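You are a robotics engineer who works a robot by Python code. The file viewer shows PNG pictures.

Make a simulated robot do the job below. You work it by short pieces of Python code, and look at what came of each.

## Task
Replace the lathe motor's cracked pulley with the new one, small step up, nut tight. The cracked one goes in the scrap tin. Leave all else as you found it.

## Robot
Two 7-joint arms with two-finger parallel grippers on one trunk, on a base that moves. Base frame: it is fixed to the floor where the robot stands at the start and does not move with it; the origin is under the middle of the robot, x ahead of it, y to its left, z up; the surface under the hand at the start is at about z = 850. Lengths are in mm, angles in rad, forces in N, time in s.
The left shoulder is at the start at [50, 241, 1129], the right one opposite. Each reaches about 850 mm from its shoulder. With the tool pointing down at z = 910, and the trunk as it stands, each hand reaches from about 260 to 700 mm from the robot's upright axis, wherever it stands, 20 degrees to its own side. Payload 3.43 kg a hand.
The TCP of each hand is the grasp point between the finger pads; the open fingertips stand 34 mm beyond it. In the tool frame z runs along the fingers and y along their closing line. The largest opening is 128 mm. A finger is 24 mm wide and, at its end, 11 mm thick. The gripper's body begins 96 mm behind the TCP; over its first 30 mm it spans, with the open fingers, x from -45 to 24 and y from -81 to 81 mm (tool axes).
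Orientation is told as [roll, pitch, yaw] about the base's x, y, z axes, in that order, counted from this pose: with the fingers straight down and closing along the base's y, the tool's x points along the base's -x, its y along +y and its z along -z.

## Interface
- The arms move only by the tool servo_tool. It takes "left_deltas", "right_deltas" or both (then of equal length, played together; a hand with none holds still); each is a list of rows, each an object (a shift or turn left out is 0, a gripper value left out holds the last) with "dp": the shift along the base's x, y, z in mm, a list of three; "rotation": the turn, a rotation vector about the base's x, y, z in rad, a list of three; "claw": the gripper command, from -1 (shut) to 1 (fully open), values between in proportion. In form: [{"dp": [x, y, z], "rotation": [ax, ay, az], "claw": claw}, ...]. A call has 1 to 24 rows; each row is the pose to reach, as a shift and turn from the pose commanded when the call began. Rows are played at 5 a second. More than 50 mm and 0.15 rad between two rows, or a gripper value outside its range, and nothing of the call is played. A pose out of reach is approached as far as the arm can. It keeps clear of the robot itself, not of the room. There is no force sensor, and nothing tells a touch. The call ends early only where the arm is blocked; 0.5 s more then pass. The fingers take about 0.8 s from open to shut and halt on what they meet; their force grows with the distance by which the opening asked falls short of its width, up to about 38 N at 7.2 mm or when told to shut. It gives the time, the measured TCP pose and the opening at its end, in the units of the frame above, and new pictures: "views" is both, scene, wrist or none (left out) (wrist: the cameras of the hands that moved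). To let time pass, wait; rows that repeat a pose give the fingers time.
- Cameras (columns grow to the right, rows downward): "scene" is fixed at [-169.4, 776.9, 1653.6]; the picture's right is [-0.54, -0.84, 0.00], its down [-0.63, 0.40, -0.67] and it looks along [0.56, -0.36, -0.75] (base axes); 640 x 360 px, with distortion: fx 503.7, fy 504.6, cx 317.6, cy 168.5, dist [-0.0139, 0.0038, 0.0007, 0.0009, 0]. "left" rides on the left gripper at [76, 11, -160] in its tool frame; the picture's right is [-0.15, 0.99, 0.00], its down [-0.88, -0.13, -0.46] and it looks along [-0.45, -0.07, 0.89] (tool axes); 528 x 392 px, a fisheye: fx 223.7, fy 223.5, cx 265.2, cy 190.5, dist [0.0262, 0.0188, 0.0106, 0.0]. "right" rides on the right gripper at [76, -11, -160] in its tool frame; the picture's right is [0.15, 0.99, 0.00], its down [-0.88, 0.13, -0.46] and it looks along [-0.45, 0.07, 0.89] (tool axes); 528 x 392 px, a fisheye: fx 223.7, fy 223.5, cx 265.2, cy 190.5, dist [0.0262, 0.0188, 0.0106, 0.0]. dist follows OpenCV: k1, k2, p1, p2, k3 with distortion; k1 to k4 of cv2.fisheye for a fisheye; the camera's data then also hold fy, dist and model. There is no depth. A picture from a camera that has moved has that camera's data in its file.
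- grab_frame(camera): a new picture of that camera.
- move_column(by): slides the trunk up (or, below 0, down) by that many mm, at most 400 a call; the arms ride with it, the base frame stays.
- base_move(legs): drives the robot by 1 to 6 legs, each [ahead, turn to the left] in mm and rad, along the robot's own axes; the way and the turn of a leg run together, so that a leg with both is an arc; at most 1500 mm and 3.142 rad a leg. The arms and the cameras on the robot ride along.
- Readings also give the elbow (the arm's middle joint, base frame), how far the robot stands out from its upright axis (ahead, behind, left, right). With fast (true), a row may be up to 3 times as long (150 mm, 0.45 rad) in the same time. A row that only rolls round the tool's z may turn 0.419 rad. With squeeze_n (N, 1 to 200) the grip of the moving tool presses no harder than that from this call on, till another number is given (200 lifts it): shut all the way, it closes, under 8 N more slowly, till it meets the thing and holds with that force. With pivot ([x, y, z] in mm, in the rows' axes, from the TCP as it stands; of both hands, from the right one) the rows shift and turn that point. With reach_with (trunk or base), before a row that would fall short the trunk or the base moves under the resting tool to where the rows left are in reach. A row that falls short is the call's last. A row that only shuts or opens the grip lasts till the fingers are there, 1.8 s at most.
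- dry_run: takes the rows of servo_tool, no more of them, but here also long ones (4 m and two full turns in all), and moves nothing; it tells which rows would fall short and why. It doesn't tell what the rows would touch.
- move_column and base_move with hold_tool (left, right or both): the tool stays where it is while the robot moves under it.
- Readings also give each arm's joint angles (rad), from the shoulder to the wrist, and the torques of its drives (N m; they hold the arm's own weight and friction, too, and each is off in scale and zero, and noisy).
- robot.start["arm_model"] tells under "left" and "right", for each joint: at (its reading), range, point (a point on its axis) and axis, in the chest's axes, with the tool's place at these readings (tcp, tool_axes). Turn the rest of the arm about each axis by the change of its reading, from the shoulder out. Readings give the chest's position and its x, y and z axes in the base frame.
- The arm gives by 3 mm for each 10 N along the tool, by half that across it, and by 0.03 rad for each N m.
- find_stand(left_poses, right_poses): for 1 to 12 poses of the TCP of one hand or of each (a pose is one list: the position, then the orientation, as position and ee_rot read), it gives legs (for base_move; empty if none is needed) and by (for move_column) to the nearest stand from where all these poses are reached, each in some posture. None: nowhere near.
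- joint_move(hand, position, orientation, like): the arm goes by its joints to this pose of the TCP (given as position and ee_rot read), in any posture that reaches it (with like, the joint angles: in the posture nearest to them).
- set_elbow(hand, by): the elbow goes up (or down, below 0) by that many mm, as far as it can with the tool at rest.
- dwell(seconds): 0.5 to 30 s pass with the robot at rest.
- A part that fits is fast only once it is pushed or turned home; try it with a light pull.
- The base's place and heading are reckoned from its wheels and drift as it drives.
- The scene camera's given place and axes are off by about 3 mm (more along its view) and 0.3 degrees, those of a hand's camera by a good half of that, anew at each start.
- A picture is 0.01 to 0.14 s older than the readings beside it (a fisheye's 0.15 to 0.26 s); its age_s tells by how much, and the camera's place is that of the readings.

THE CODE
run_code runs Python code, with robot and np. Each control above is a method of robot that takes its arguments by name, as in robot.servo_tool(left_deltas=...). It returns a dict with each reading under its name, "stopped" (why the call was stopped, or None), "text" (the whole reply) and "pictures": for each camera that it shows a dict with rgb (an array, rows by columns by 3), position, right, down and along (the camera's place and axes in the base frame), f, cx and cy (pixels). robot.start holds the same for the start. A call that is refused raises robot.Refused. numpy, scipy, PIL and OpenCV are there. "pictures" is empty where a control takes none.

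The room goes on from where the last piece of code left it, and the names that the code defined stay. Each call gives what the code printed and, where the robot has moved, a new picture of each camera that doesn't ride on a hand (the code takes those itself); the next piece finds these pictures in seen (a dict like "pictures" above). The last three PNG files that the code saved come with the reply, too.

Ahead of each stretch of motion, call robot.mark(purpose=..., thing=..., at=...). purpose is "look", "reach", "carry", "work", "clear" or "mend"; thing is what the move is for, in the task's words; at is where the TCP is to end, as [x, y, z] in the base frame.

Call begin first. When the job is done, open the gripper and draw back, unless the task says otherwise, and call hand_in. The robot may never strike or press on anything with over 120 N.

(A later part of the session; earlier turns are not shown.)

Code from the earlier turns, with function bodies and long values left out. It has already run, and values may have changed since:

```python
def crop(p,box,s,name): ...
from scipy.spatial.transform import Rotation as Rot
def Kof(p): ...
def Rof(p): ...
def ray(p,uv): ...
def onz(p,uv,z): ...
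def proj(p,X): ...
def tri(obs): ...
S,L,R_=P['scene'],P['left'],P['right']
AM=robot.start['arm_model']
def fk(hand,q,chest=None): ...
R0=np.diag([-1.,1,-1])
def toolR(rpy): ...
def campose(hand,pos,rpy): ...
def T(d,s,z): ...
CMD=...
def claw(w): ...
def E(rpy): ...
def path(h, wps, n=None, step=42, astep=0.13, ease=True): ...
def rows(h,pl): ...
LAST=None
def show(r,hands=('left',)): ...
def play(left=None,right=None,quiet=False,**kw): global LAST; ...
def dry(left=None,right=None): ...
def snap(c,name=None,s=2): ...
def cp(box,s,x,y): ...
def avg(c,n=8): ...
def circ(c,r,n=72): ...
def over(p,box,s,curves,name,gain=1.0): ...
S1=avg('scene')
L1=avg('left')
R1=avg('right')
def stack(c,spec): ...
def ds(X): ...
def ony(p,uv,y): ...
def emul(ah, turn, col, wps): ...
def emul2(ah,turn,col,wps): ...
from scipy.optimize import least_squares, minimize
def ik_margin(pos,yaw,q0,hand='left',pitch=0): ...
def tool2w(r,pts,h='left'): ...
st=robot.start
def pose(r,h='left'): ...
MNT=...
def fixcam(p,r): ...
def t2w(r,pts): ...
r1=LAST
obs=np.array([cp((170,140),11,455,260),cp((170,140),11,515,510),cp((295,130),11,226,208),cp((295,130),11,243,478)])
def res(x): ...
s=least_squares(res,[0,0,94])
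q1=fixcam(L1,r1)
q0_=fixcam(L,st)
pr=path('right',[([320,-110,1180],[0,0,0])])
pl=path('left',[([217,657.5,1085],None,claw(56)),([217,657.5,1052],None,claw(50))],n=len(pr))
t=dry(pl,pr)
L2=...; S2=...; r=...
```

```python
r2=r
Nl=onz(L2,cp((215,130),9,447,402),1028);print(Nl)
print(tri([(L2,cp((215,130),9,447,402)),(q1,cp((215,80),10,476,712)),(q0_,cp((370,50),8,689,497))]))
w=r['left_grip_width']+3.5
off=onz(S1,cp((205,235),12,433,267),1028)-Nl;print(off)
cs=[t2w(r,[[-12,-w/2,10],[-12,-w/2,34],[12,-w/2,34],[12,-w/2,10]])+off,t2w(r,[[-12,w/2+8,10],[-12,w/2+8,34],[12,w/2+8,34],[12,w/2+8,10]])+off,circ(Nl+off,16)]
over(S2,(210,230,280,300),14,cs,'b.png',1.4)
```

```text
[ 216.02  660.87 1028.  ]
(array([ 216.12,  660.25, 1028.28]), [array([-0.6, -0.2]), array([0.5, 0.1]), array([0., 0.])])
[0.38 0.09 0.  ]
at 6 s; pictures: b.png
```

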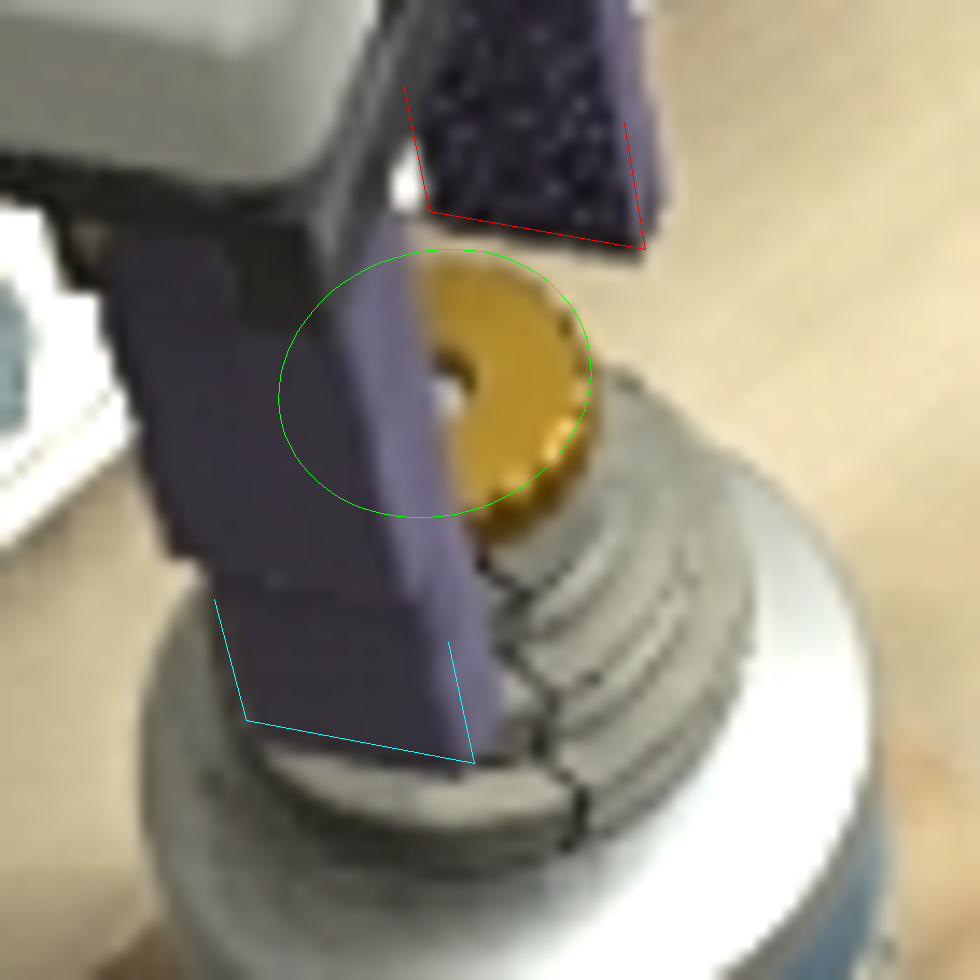

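```python
YAW=0.8
def spin(dy,dz=0,dxy=(0,0),step=0.38,g=None,**kw):
    global YAW
    n=max(1,int(np.ceil(abs(dy)/step)));w=np.ones(n+1);w[0]=.5;w[-1]=.5;u=np.cumsum(w)/w.sum()
    p0=CMD['left']['p'].copy();R0_=CMD['left']['R'];g=CMD['left']['g'] if g is None else g
    d=np.array([dxy[0],dxy[1],dz],float)
    rws=[{'dp':[float(v) for v in d*x],'rotation':[0,0,float(dy*x)],'claw':g} for x in u]
    r=robot.servo_tool(left_deltas=rws,**kw)
    CMD['left'].update(p=p0+d,R=Rot.from_rotvec([0,0,dy])*R0_,g=g);YAW+=dy
    if r['stopped']: print('STOPPED',r['text'])
    return r
def grip(g,dp=(0,0,0),**kw):
    r=robot.servo_tool(left_deltas=[{'dp':[float(v) for v in dp],'claw':float(g)}],**kw)
    CMD['left']['p']=CMD['left']['p']+np.array(dp,float);CMD['left']['g']=float(g)
    if r['stopped']: print('STOPPED',r['text'])
    return r
def info(r):
    t,Rm=pose(r);print('fk',t,np.round(Rot.from_matrix(Rm@R0).as_euler('xyz'),3).tolist(),'read',r['left_position'],'cmd',CMD['left']['p'],'yaw %.3f'%YAW,'w',r['left_grip_width'],'q7',r['left_joint angles'][6],'tq',r['left_joint torques'],r['stopped'])
robot.mark(purpose='work',thing='nut on the lathe motor: unscrew',at=[216,660.5,1050])
r=grip(claw(42),dp=(1.1,0.7,0));info(r)
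r=grip(-1);info(r)
L3=fixcam(avg('left',3),r)
r=spin(1.5,dz=0.4);info(r)
L4=fixcam(avg('left',3),r);S4=avg('scene',3)
crop(L3,(215,120,325,230),8,'a.png');crop(L4,(215,120,325,230),8,'b.png');crop(S4,(190,215,300,315),8,'c.png')
```

```text
fk [ 216.23  660.3  1050.84] [-0.003, -0.003, 0.799] read [217.2, 660.1, 1050.3] cmd [ 218.1  658.2 1052. ] yaw 0.800 w 41.3 q7 -2.803 tq [0.95, 6.53, 3.98, -2.59, -0.04, 0.11, -0.04] None
fk [ 216.13  659.75 1050.35] [-0.004, -0.0, 0.799] read [216.7, 658.4, 1051.1] cmd [ 218.1  658.2 1052. ] yaw 0.800 w 30.6 q7 -2.803 tq [1.55, 7.58, 3.85, -3.05, -0.91, 0.18, -0.01] None
fk [ 218.37  659.6  1050.21] [-0.0, 0.0, 2.302] read [217.7, 658.0, 1051.7] cmd [ 218.1  658.2 1052.4] yaw 2.300 w 29.6 q7 -1.379 tq [1.26, 8.96, 3.21, -3.9, -0.34, 1.03, 0.07] None
at 8 s; pictures: scene, a.png, b.png, c.png
```

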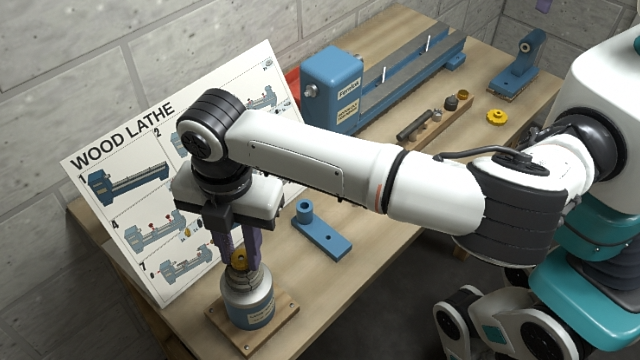

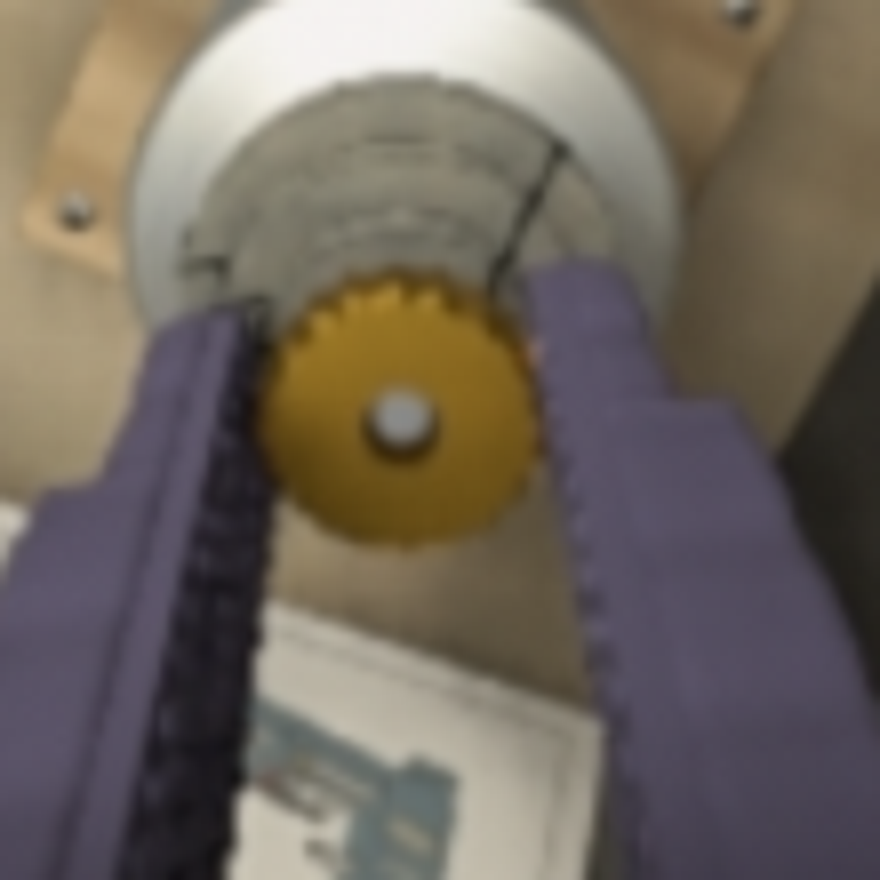

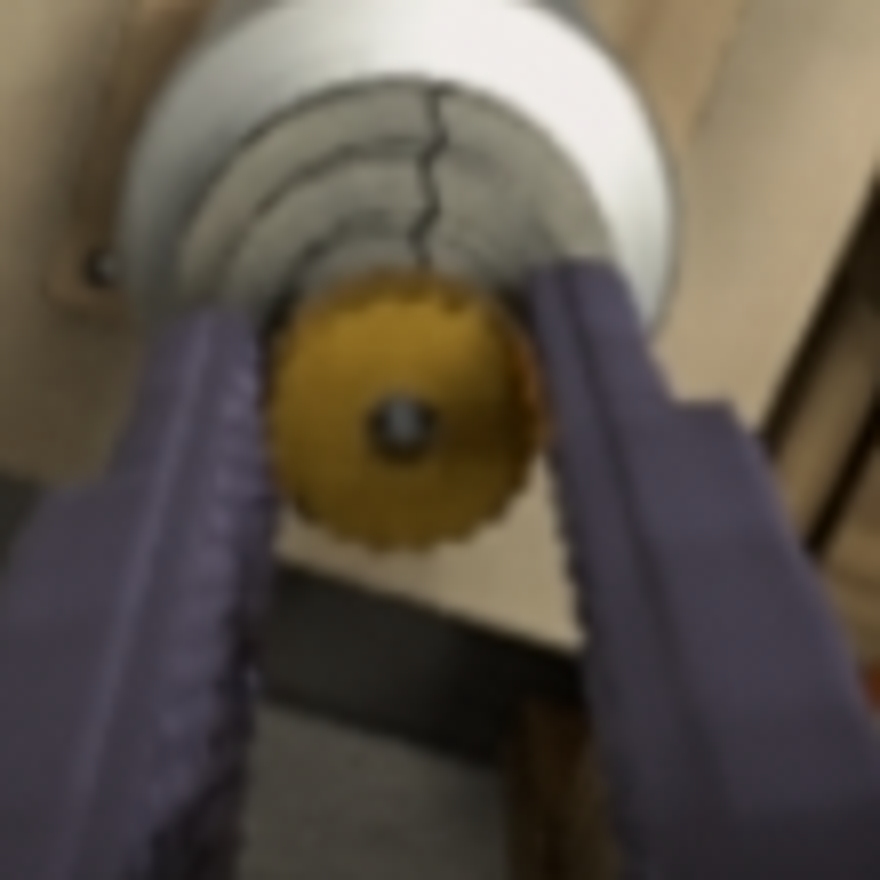

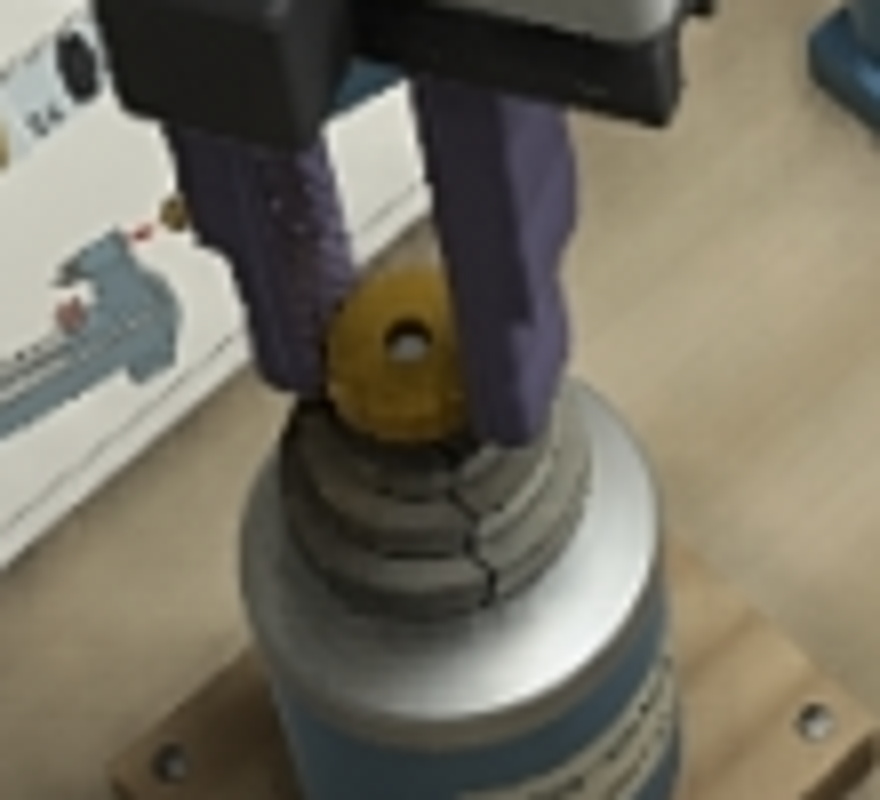

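```python
def jac(r,h='left'):
    q=r[h+'_joint angles'];m=AM[h];Tm=np.eye(4);ax=[];pt=[]
    for i in range(7):
        a=np.array(m['axis'][i]);a=a/np.linalg.norm(a);p=np.array(m['point'][i])
        ax.append(Tm[:3,:3]@a);pt.append(Tm[:3,:3]@p+Tm[:3,3])
        Ri=Rot.from_rotvec(a*(q[i]-m['at'][i])).as_matrix();Ti=np.eye(4);Ti[:3,:3]=Ri;Ti[:3,3]=p-Ri@p;Tm=Tm@Ti
    t,Rm,_=fk(h,q);tip=t+Rm[:,2]*28
    return np.array([np.cross(ax[i],tip-pt[i])/1000 for i in range(7)])
def force(r,base):
    # force that the hand exerts on the world
    J=jac(r);d=np.array(r['left_joint torques'])-np.array(base['left_joint torques']);W=np.array([.25,.25,.4,.4,1.5,1.5,0])
    return np.linalg.lstsq(J*W[:,None],d*W,rcond=None)[0]
print('F',force(r,r2))
r=spin(4.25,dz=1.5,dxy=(-0.8,0));info(r);print('F',force(r,r2))
L5=fixcam(avg('left',3),r);S5=avg('scene',3)
crop(L5,(215,120,325,230),8,'b.png');crop(S5,(190,215,300,315),8,'c.png')
```

```text
F [-4.18 -0.62  3.53]
fk [ 216.28  660.09 1051.91] [0.003, 0.003, 0.265] read [216.6, 658.8, 1051.4] cmd [ 217.3  658.2 1053.9] yaw 6.550 w 29.6 q7 2.709 tq [2.42, 9.09, 2.77, -4.48, 0.3, 0.63, 0.02] None
F [-1.72 -1.76  5.13]
at 11 s; pictures: scene, b.png, c.png
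```

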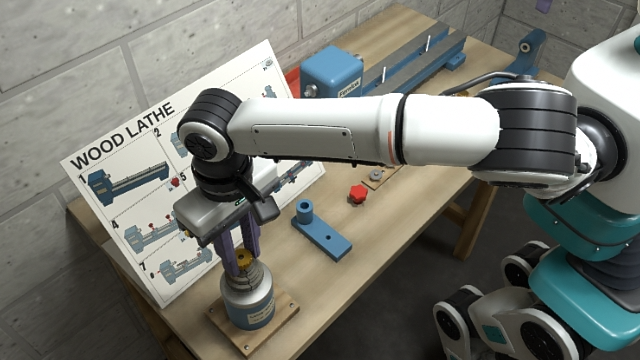

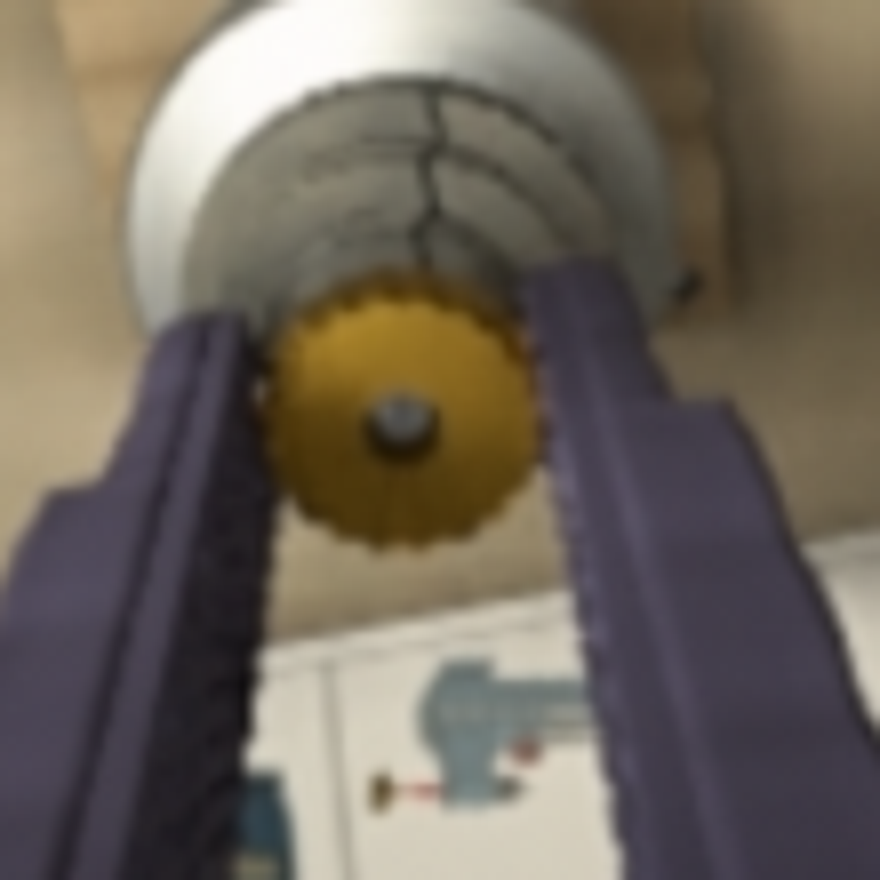

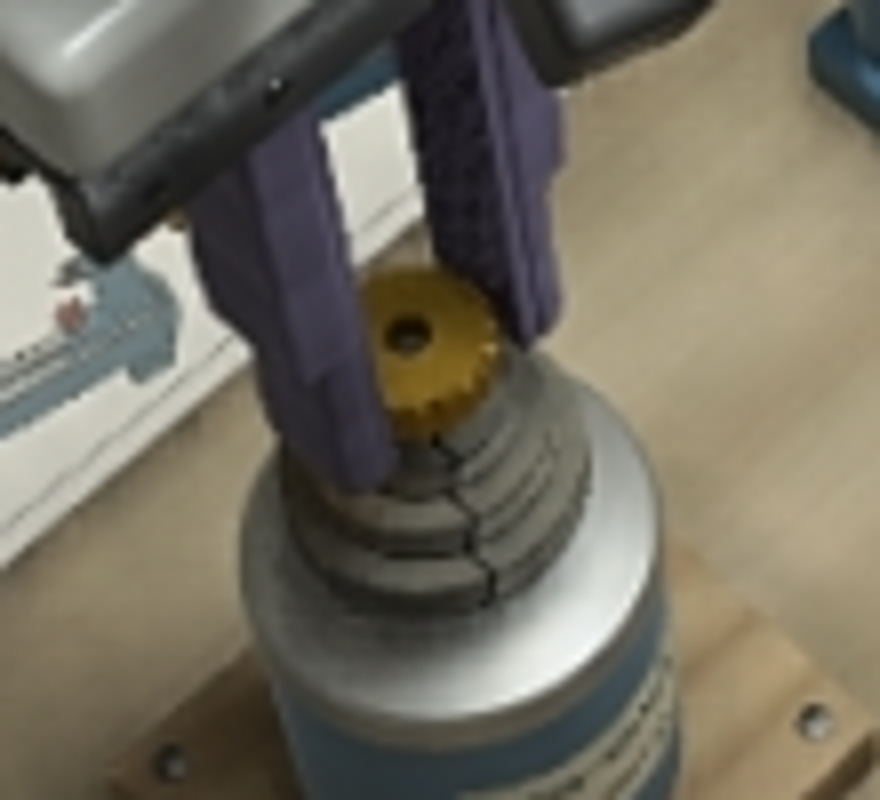

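```python
r5=r
r=grip(claw(44));info(r)
r=spin(-5.7,dz=-0.5,step=0.41);info(r);rfree=r
L6=fixcam(avg('left',3),r);print('nut seen',onz(L6,cp((215,120),8,400,425),1029.3))
crop(L6,(215,120,325,230),8,'a.png')
print(r['text'][r['text'].find('left joints allow'):][:70])
```

```text
fk [ 215.74  659.23 1053.52] [0.002, 0.001, 0.266] read [215.8, 658.2, 1053.3] cmd [ 217.3  658.2 1053.9] yaw 6.550 w 43.9 q7 2.709 tq [2.47, 7.94, 2.61, -5.16, -0.06, 0.03, -0.06] None
fk [ 215.48  659.25 1052.65] [0.0, -0.001, 0.843] read [215.7, 658.4, 1053.0] cmd [ 217.3  658.2 1053.4] yaw 0.850 w 43.9 q7 -2.716 tq [1.75, 6.24, 4.0, -1.6, -0.1, 0.16, -0.01] None
nut seen [ 215.71  660.09 1029.3 ]
left joints allow a turn about the tool's z of: [0.175, -6.109]
trunk
at 16 s; pictures: scene, a.png
```

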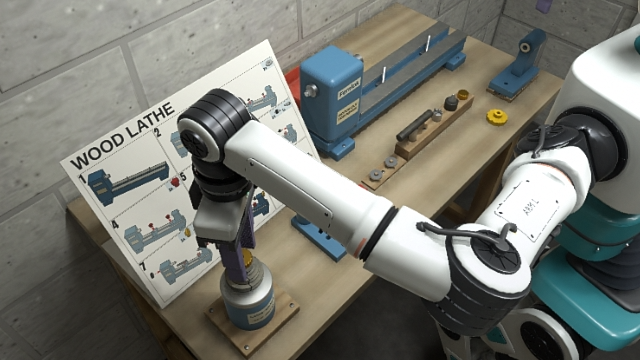

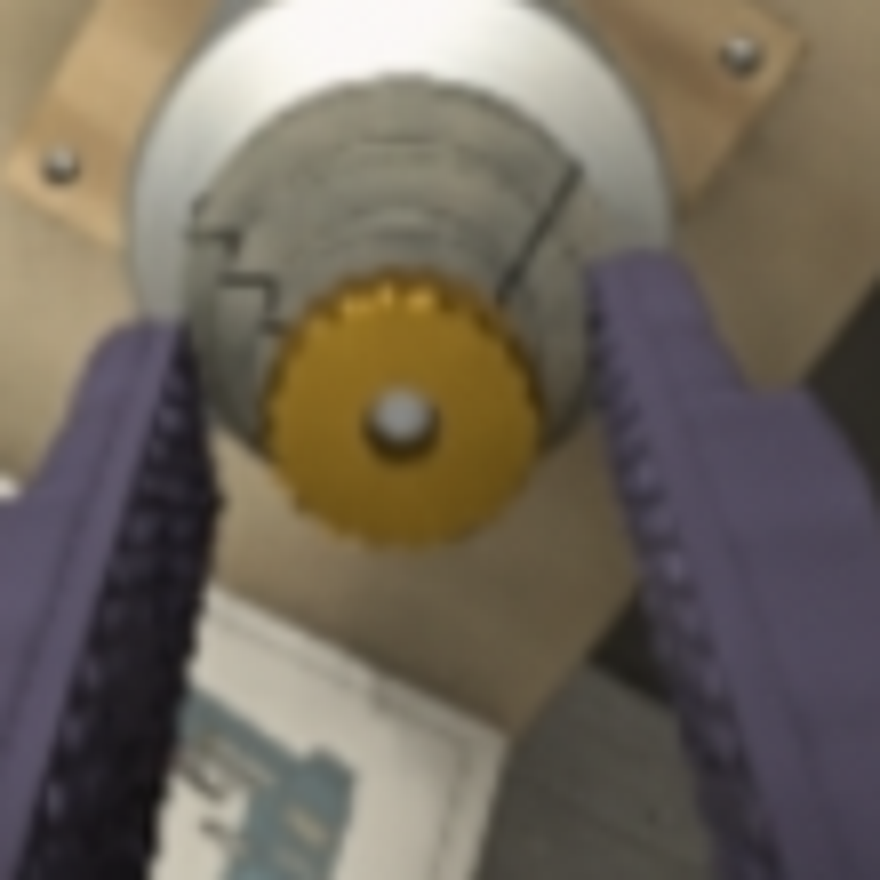

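```python
print(r['left_elbow'],'vise',onz(q1,(440,15),950),onz(q1,(445,72),850))
r=grip(-1,dp=(0,0,-0.6));info(r)
La=fixcam(avg('left',3),r)
r=spin(5.8,dz=3.6);info(r);print('F',force(r,rfree))
L7=fixcam(avg('left',3),r);S7=avg('scene',3)
crop(L7,(215,120,325,230),8,'b.png');crop(S7,(190,215,300,315),8,'c.png')
```

```text
[-42.2, 522.4, 1224.1] vise [-116.76  747.19  950.  ] [-127.05  880.26  850.  ]
fk [ 215.47  658.95 1053.19] [0.004, -0.001, 0.85] read [216.3, 657.9, 1053.2] cmd [ 217.3  658.2 1052.8] yaw 0.850 w 29.9 q7 -2.707 tq [1.02, 5.76, 4.27, -1.56, 0.56, -0.17, -0.01] None
fk [ 216.31  660.03 1053.46] [0.005, 0.001, 0.372] read [215.9, 659.6, 1054.2] cmd [ 217.3  658.2 1056.4] yaw 6.650 w 29.9 q7 2.756 tq [2.68, 8.48, 3.41, -5.88, 0.83, 0.01, 0.03] None
F [ 1.89 -1.04  7.87]
at 20 s; pictures: scene, b.png, c.png
```

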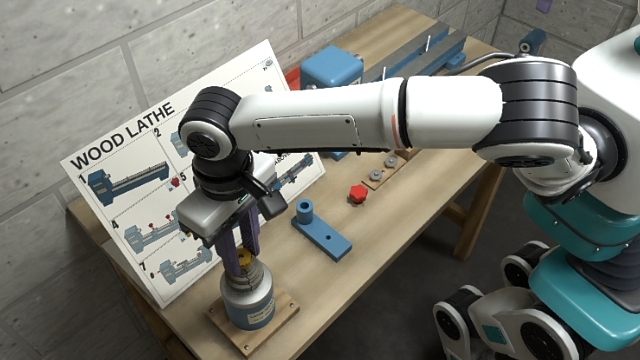

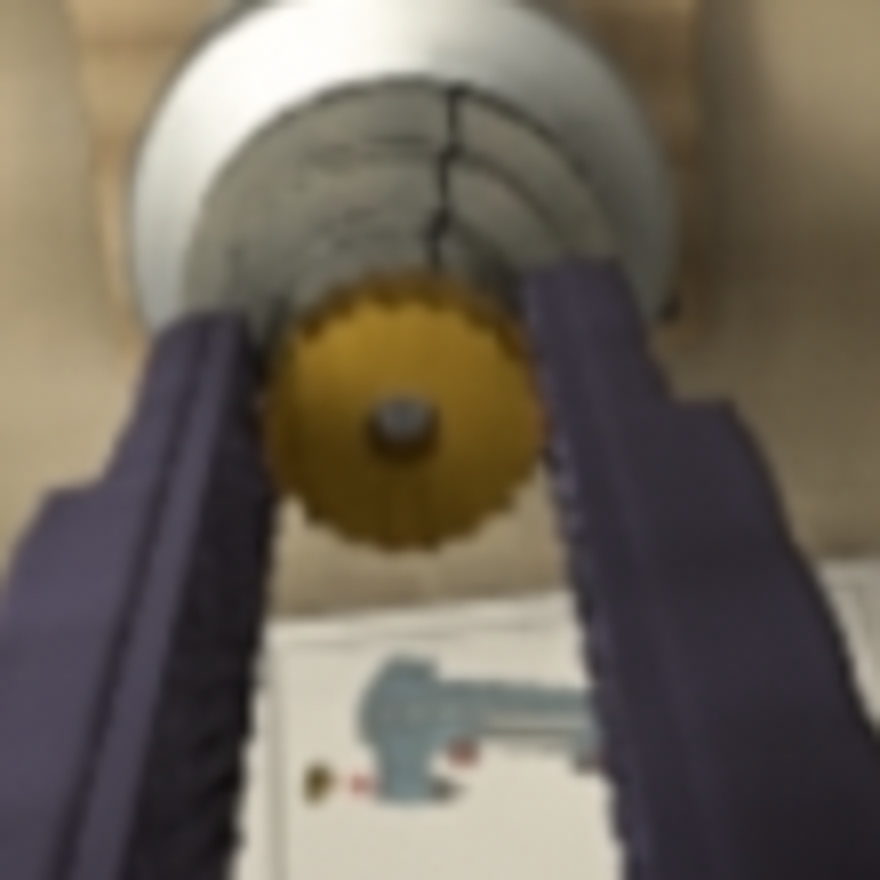

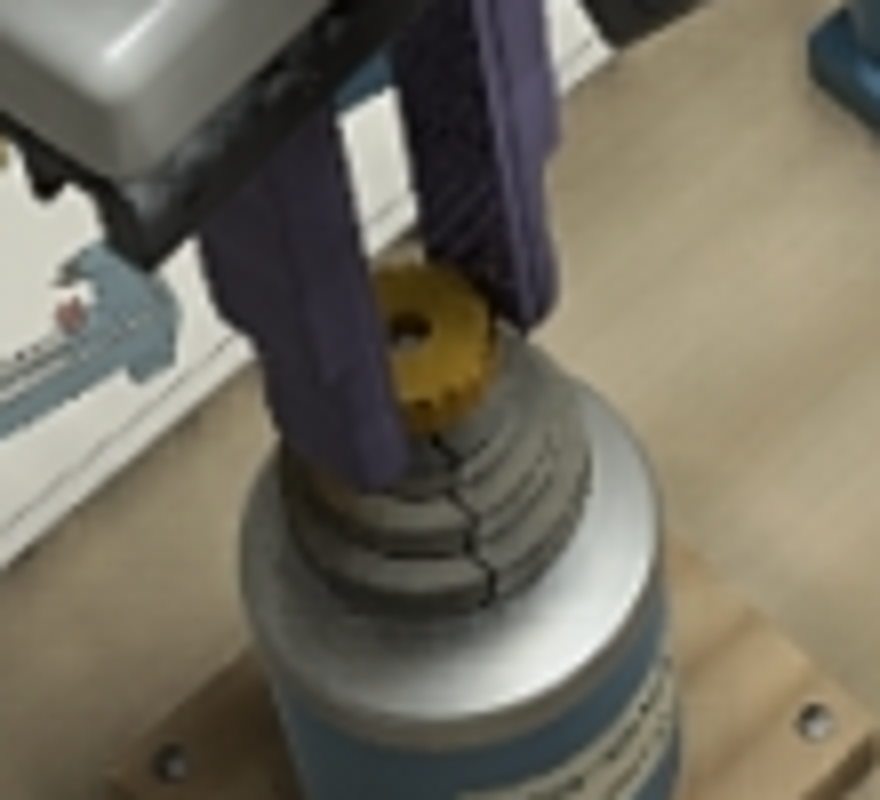

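```python
TURNED=5.75+5.8
def unscrew(zg):
    global TURNED
    r=grip(claw(44),dp=(0,0,-1.5))
    r=spin(0.85-YAW,dz=zg-CMD['left']['p'][2],step=0.41)
    r=grip(-1);z0=pose(r)[0][2]
    r=spin(5.8,dz=4.2,step=0.40);TURNED+=5.8;info(r);F=force(r,rfree)
    lag=CMD['left']['p'][2]-pose(r)[0][2];print('turns',TURNED/2/np.pi,'rise',pose(r)[0][2]-z0,'lag',lag,'F',F)
    return r,lag,F
r,lag,F=unscrew(1053.3)
L7=fixcam(avg('left',3),r);S7=avg('scene',3)
crop(L7,(215,120,325,230),8,'b.png');crop(S7,(190,215,300,315),8,'c.png')
```

```text
fk [ 217.26  657.81 1052.29] [0.001, 0.001, 0.368] read [216.4, 659.1, 1053.9] cmd [ 217.3  658.2 1057.5] yaw 6.650 w 29.7 q7 2.782 tq [3.15, 10.64, 2.99, -6.11, 0.09, 0.4, 0.04] None
turns 2.7613382626443843 rise 0.9729370861639381 lag 5.211841170499156 F [-1.15 -0.11 10.56]
at 29 s; pictures: scene, b.png, c.png
```

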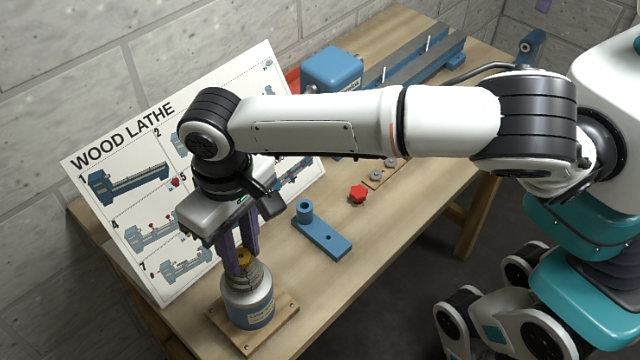

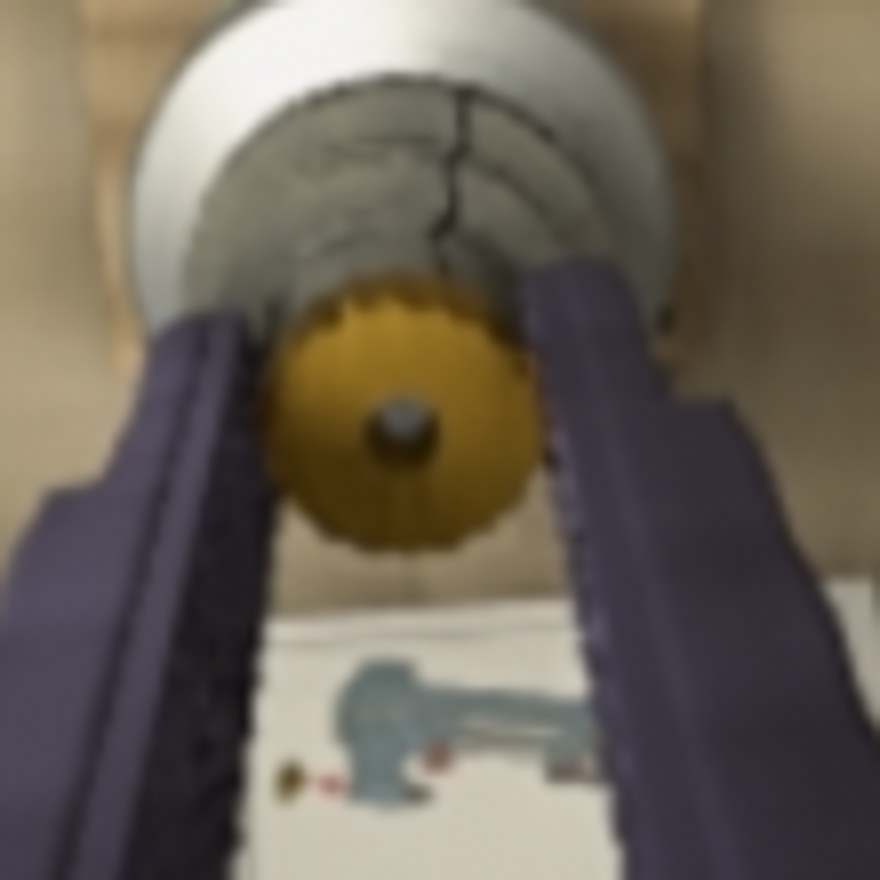

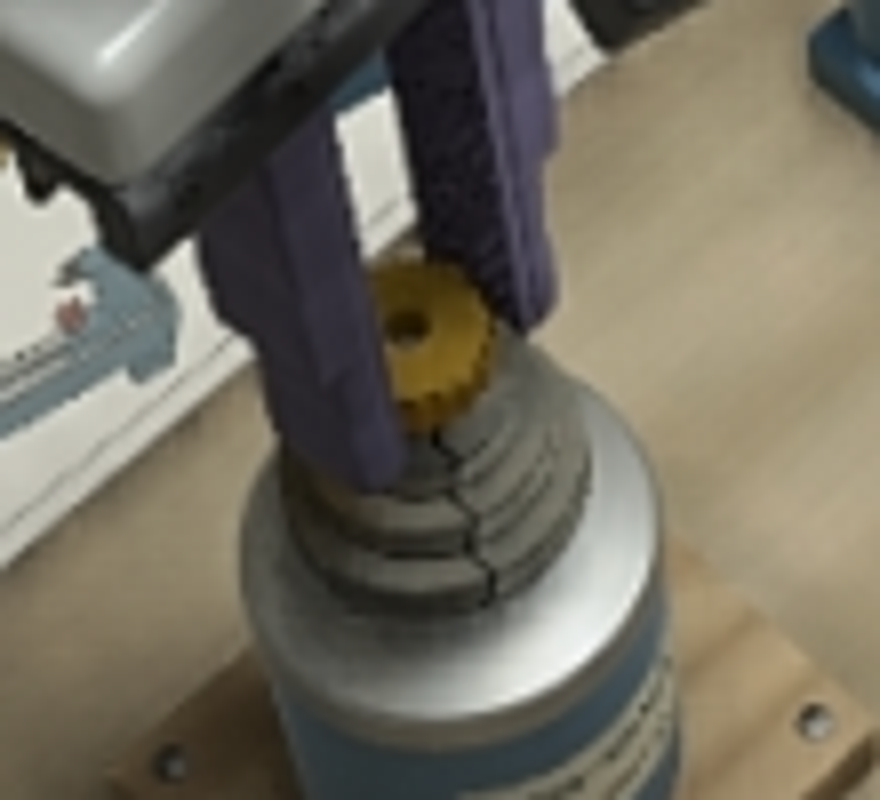

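```python
r,lag,F=unscrew(1055.0)
L7=fixcam(avg('left',3),r);S7=avg('scene',3)
crop(L7,(215,120,325,230),8,'b.png');crop(S7,(190,215,300,315),8,'c.png')
```

```text
fk [ 215.54  658.84 1055.61] [0.002, 0.0, 0.369] read [215.4, 660.1, 1055.0] cmd [ 217.3  658.2 1059.2] yaw 6.650 w 29.8 q7 2.749 tq [3.32, 10.56, 3.41, -7.59, 0.18, -0.24, 0.04] None
turns 3.6844369325773774 rise 0.9371354958227585 lag 3.587477375646131 F [ 0.8   1.47 11.85]
at 38 s; pictures: scene, b.png, c.png
```

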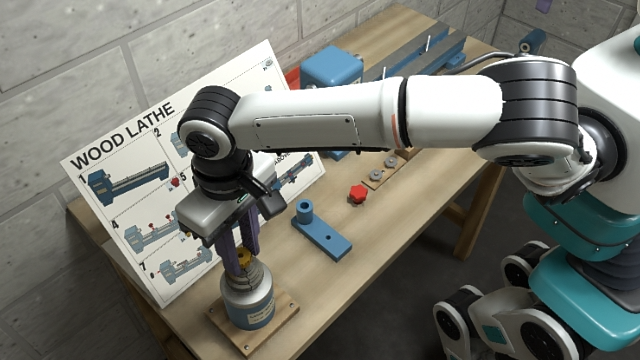

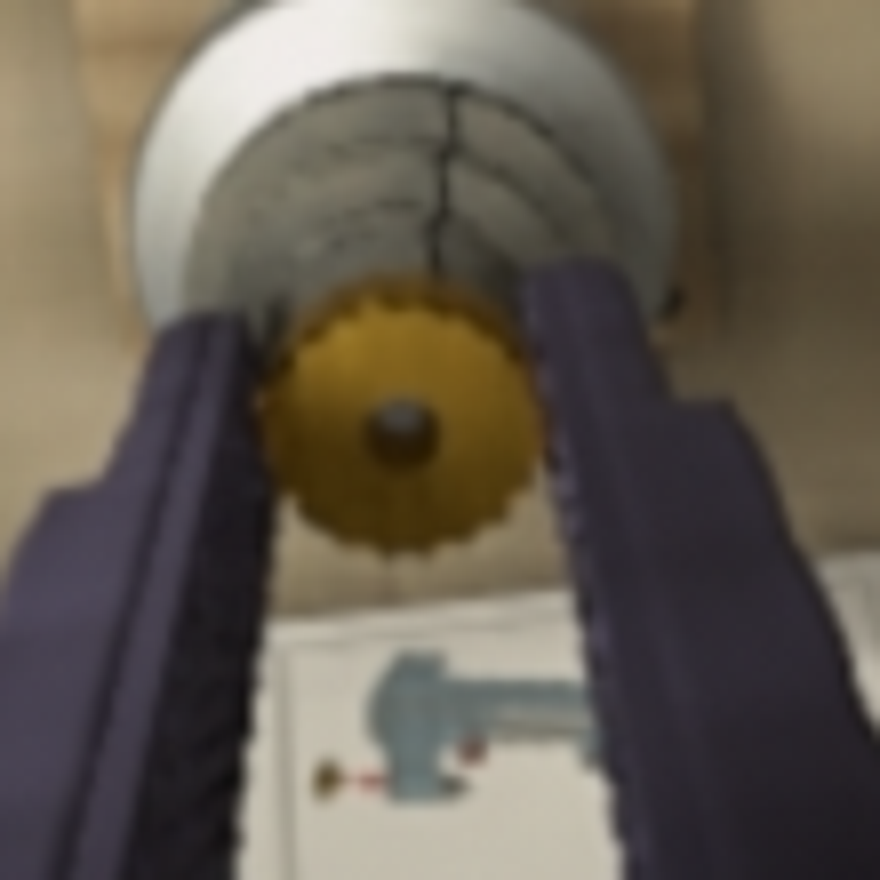

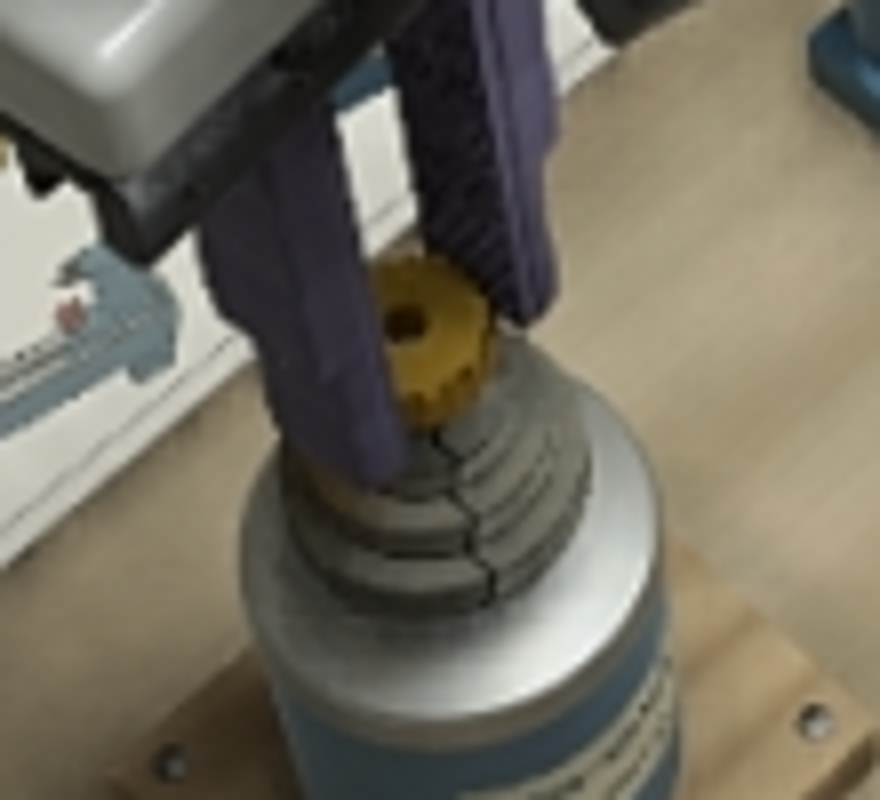

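```python
zg=1056.0
for k in range(3):
    r,lag,F=unscrew(zg);zg+=1.1
    if F[2]<6.5 or lag<2.2 or r['stopped']: break
L7=fixcam(avg('left',3),r);S7=avg('scene',3)
crop(L7,(215,120,325,230),8,'b.png');crop(S7,(190,215,300,315),8,'c.png')
```

```text
fk [ 215.73  659.36 1057.02] [0.0, 0.002, 0.367] read [214.8, 659.0, 1055.8] cmd [ 217.3  658.2 1060.2] yaw 6.650 w 29.8 q7 2.782 tq [3.44, 10.18, 4.27, -7.26, 0.57, -0.41, 0.03] None
turns 4.607535602510371 rise 1.5928144025260735 lag 3.1759038356408382 F [ 2.38  0.7  11.44]
fk [ 218.04  659.05 1058.78] [0.002, 0.005, 0.368] read [216.4, 659.9, 1059.4] cmd [ 217.3  658.2 1061.3] yaw 6.650 w 30.1 q7 2.759 tq [3.13, 8.99, 2.82, -5.54, 0.14, 0.09, -0.06] None
turns 5.530634272443363 rise 3.214544060926528 lag 2.5213432801378985 F [-0.02  0.48  7.41]
fk [ 216.35  659.42 1060.09] [-0.004, -0.0, 0.368] read [216.7, 659.4, 1060.3] cmd [ 217.3  658.2 1062.4] yaw 6.650 w 29.8 q7 2.784 tq [2.95, 8.53, 2.62, -5.19, -0.05, 0.07, -0.04] None
turns 6.453732942376356 rise 3.160209984756193 lag 2.3101873960097237 F [-0.43  1.01  5.82]
at 65 s; pictures: scene, b.png, c.png
```

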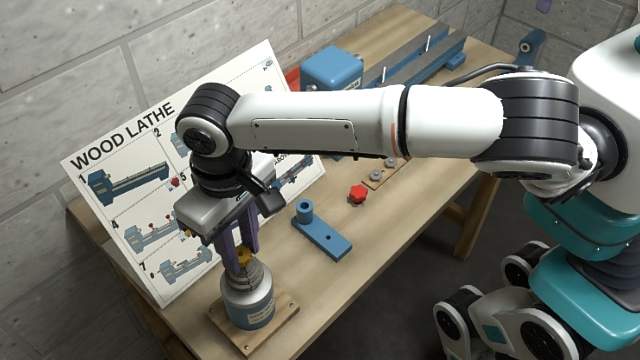

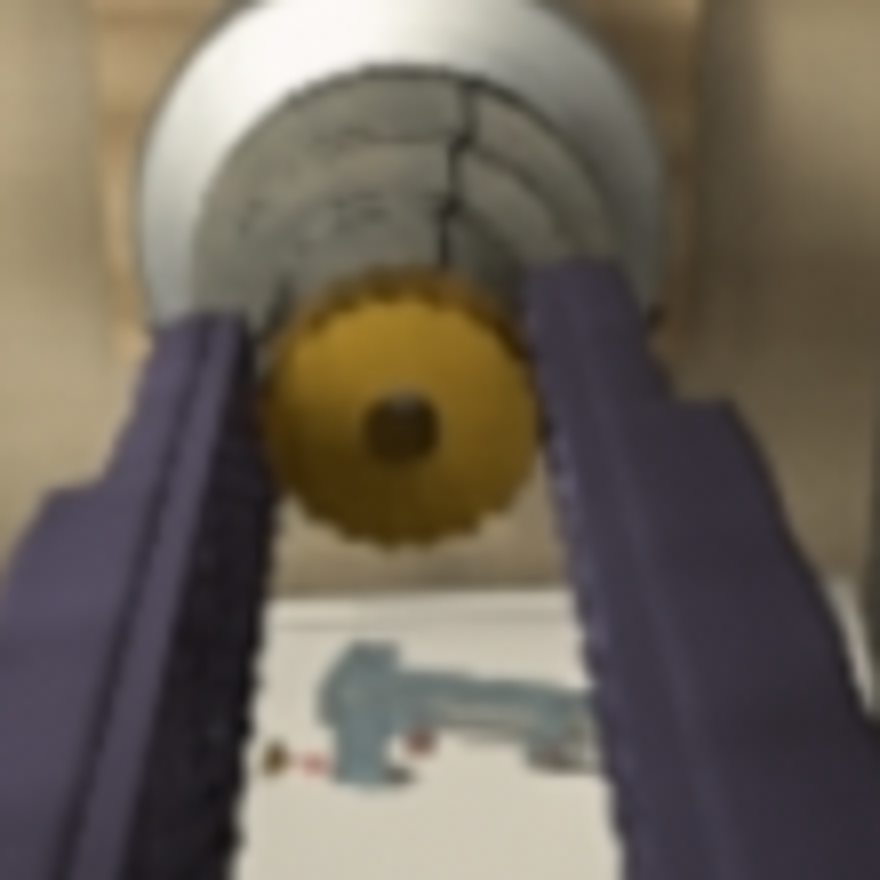

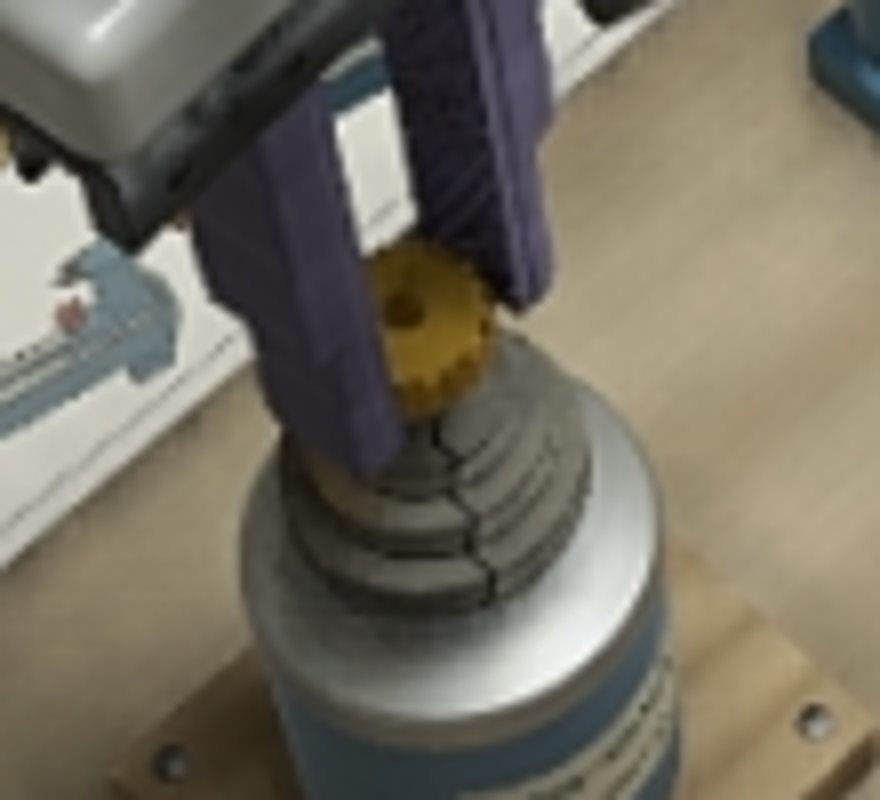

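```python
print('table corner',tri([(q1,cp((0,0),2,676,205)),(q0_,cp((0,0),2,864,109))]))
for a,b in [((331,128),(656,217)),((369,141),(691,209))]:
    print('banjo',tri([(q1,cp((0,0),2,*a)),(q0_,cp((0,0),2,*b))]))
print('banjo post',tri([(q1,cp((0,0),2,293,248)),(S,cp((0,0),2,609,410))]))
print('board',[onz(q1,cp((215,80),10,*uv),866) for uv in [(305,45),(908,312),(75,585)]])
print('poster foot',tri([(q1,cp((0,0),2,211,256)),(q0_,cp((0,0),2,616,366))]))
r_nutfree=r
robot.mark(purpose='carry',thing='nut',at=[205,530,888])
p0=CMD['left']['p']
r=play([(p0+[0,0,z],CMD['left']['R'],-1.0) for z in (3,8,16,26,34)],quiet=True);info(r);print(force(r,r5))
L8=fixcam(avg('left',4),r);S8=avg('scene',4)
crop(L8,(215,110,325,220),8,'b.png');crop(S8,(205,220,285,300),11,'c.png')
```

```text
table corner (array([ 95.55, 743.82, 848.83]), [array([ 0.1, -0.1]), array([-0. ,  0.1])])
banjo (array([225.14, 442.77, 861.35]), [array([ 0.5, -0.8]), array([0.1, 0.7])])
banjo (array([216.74, 483.78, 867.41]), [array([ 0.1, -0.1]), array([0. , 0.1])])
banjo post (array([320.47, 489.87, 918.88]), [array([1. , 0.6]), array([ 1. , -0.6])])
board [array([176.86, 589.65, 866.  ]), array([149.3 , 703.36, 866.  ]), array([282.56, 612.8 , 866.  ])]
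poster foot (array([408.89, 381.1 , 860.68]), [array([ 0.3, -0.7]), array([0.2, 0.6])])
fk [ 218.2   658.83 1096.46] [-0.001, -0.002, 0.365] read [217.9, 658.1, 1096.4] cmd [ 217.3  658.2 1096.4] yaw 6.650 w 29.8 q7 2.768 tq [1.92, 8.29, 2.81, -5.49, 0.09, 0.15, -0.04] None
[ 0.86  1.95 -0.54]
at 67 s; pictures: scene, b.png, c.png
```

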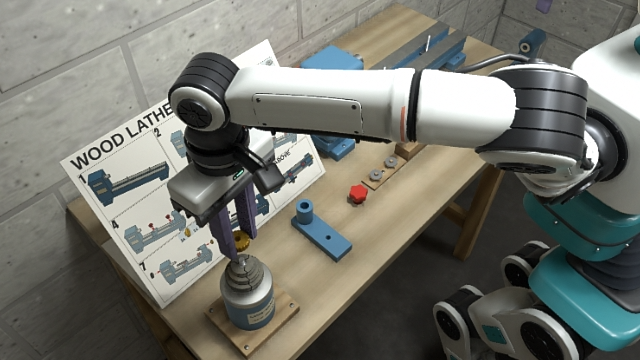

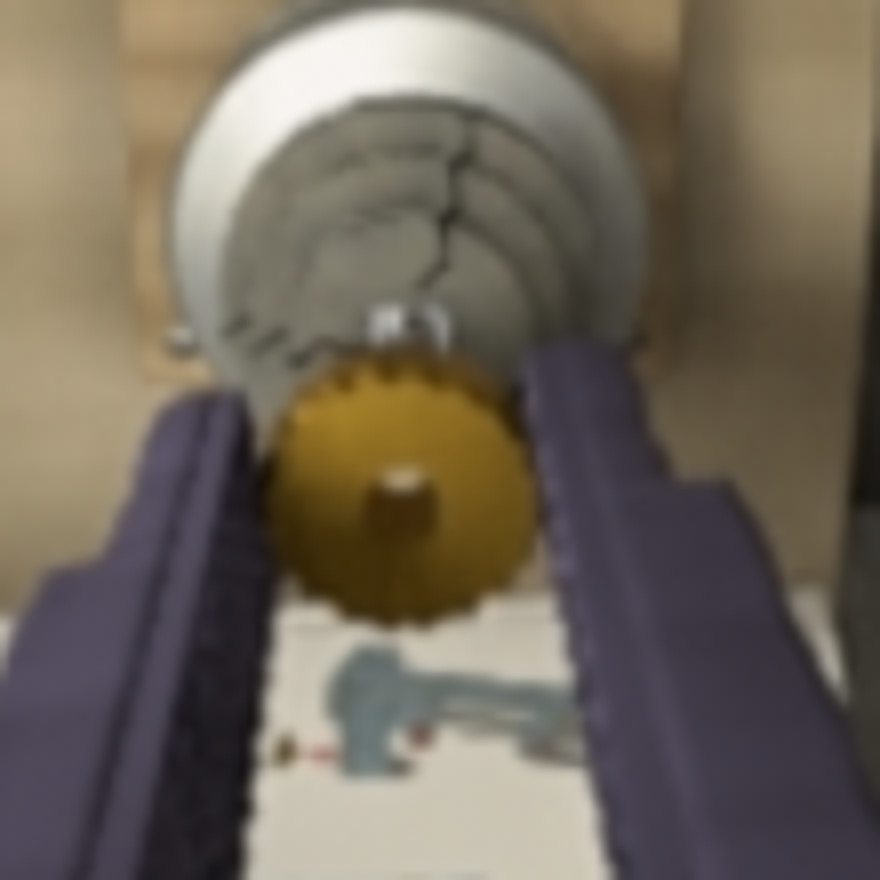

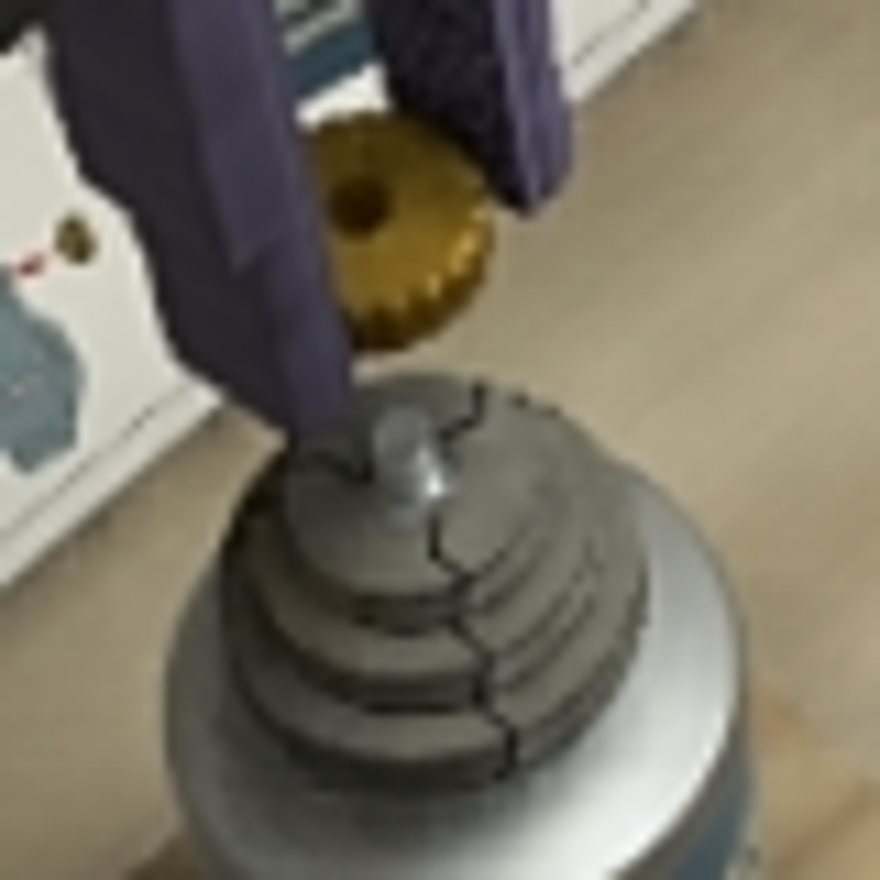

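```python
AXS=onz(S1,cp((205,235),12,433,267),1028)  # motor axis as the scene camera sees it
def zon(p,uv,xy):
    d=ray(p,uv);o=p['position'];t=((np.array(xy[:2])-o[:2])@d[:2])/(d[:2]@d[:2]);return o+d*t
print('pulley top',zon(S8,cp((205,220),11,408,485),AXS),'shaft tip',zon(S8,cp((205,220),11,402,430),AXS),'nut top',zon(S8,cp((205,220),11,358,205),AXS))
def fly(wps,dyaw=0,n=None,g=None,yfrac=(0,1),**kw):
    """smooth path through waypoints (positions), rolling by dyaw on the way"""
    global YAW
    from scipy.interpolate import PchipInterpolator
    pts=np.array([CMD['left']['p']]+[np.array(w,float) for w in wps]);c=np.r_[0,np.cumsum(np.linalg.norm(np.diff(pts,axis=0),axis=1)+1e-6)]
    f=PchipInterpolator(c,pts)
    if n is None: n=int(np.ceil(max(c[-1]/38,abs(dyaw)/0.36/(yfrac[1]-yfrac[0]))))+2
    w=np.ones(n);w[0]=.55;w[-1]=.35
    if n>=5: w[-2]=.7
    u=np.cumsum(w)/w.sum();g0=CMD['left']['g'];g=g0 if g is None else g
    p0=pts[0];R0_=CMD['left']['R']
    rws=[{'dp':[float(v) for v in f(min(x,1)*c[-1])-p0],'rotation':[0,0,float(dyaw*np.clip((x-yfrac[0])/(yfrac[1]-yfrac[0]),0,1))],'claw':float(g0+(g-g0)*min(1,x*1.4))} for x in u]
    if kw.pop('test',False): return robot.dry_run(left_deltas=rws)['text']
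    r=robot.servo_tool(left_deltas=rws,**kw)
    CMD['left'].update(p=pts[-1],R=Rot.from_rotvec([0,0,dyaw])*R0_,g=g);YAW+=dyaw
    if r['stopped']: print('STOPPED',r['text'])
    return r
wp=[[214,600,1092],[211,545,1040],[211,539,980],[211,539,897]]
t=fly(wp,1.815-YAW,yfrac=(0,0.8),test=True);print(t)
if 'every row' in t:
    r=fly(wp,1.815-YAW,yfrac=(0,0.8));info(r);rb=r
    L9=fixcam(avg('left',4),r);S9=avg('scene',4)
    crop(L9,(165,70,365,270),4.5,'b.png');crop(S9,(250,210,350,310),9,'c.png')
```

```text
pulley top [ 216.59  661.58 1009.53] shaft tip [ 216.38  660.87 1022.98] nut top [ 216.23  660.4  1075.38]
every row is in reach
Traceback (most recent call last):
  File "code29", line 26, in <module>
    r=fly(wp,1.815-YAW,yfrac=(0,0.8));info(r);rb=r
  File "code29", line 19, in fly
    r=robot.servo_tool(left_deltas=rws,**kw)
Refused: row 1 steps farther than a row can; nothing moved
at 67 s; pictures: scene
```

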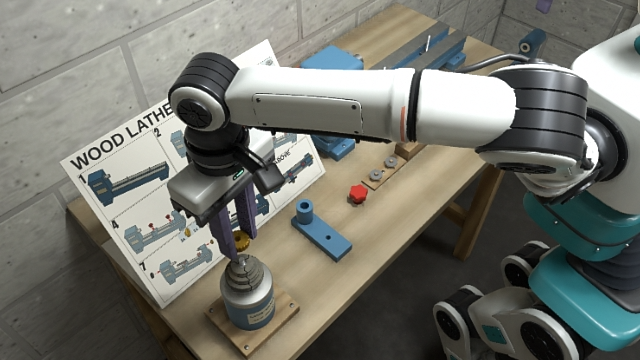

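```python
r=fly(wp,1.815-YAW,yfrac=(0,0.8),fast=True);info(r);rb=r
L9=fixcam(avg('left',4),r);S9=avg('scene',4)
crop(L9,(165,70,365,270),4.5,'b.png');crop(S9,(250,210,350,310),9,'c.png')
```

```text
fk [209.61 537.83 896.46] [0.0, 0.001, 1.82] read [209.1, 537.5, 894.6] cmd [211. 539. 897.] yaw 1.815 w 29.8 q7 -1.335 tq [0.16, 3.06, 3.77, -0.81, -0.09, -0.08, 0.01] None
at 71 s; pictures: scene, b.png, c.png
```

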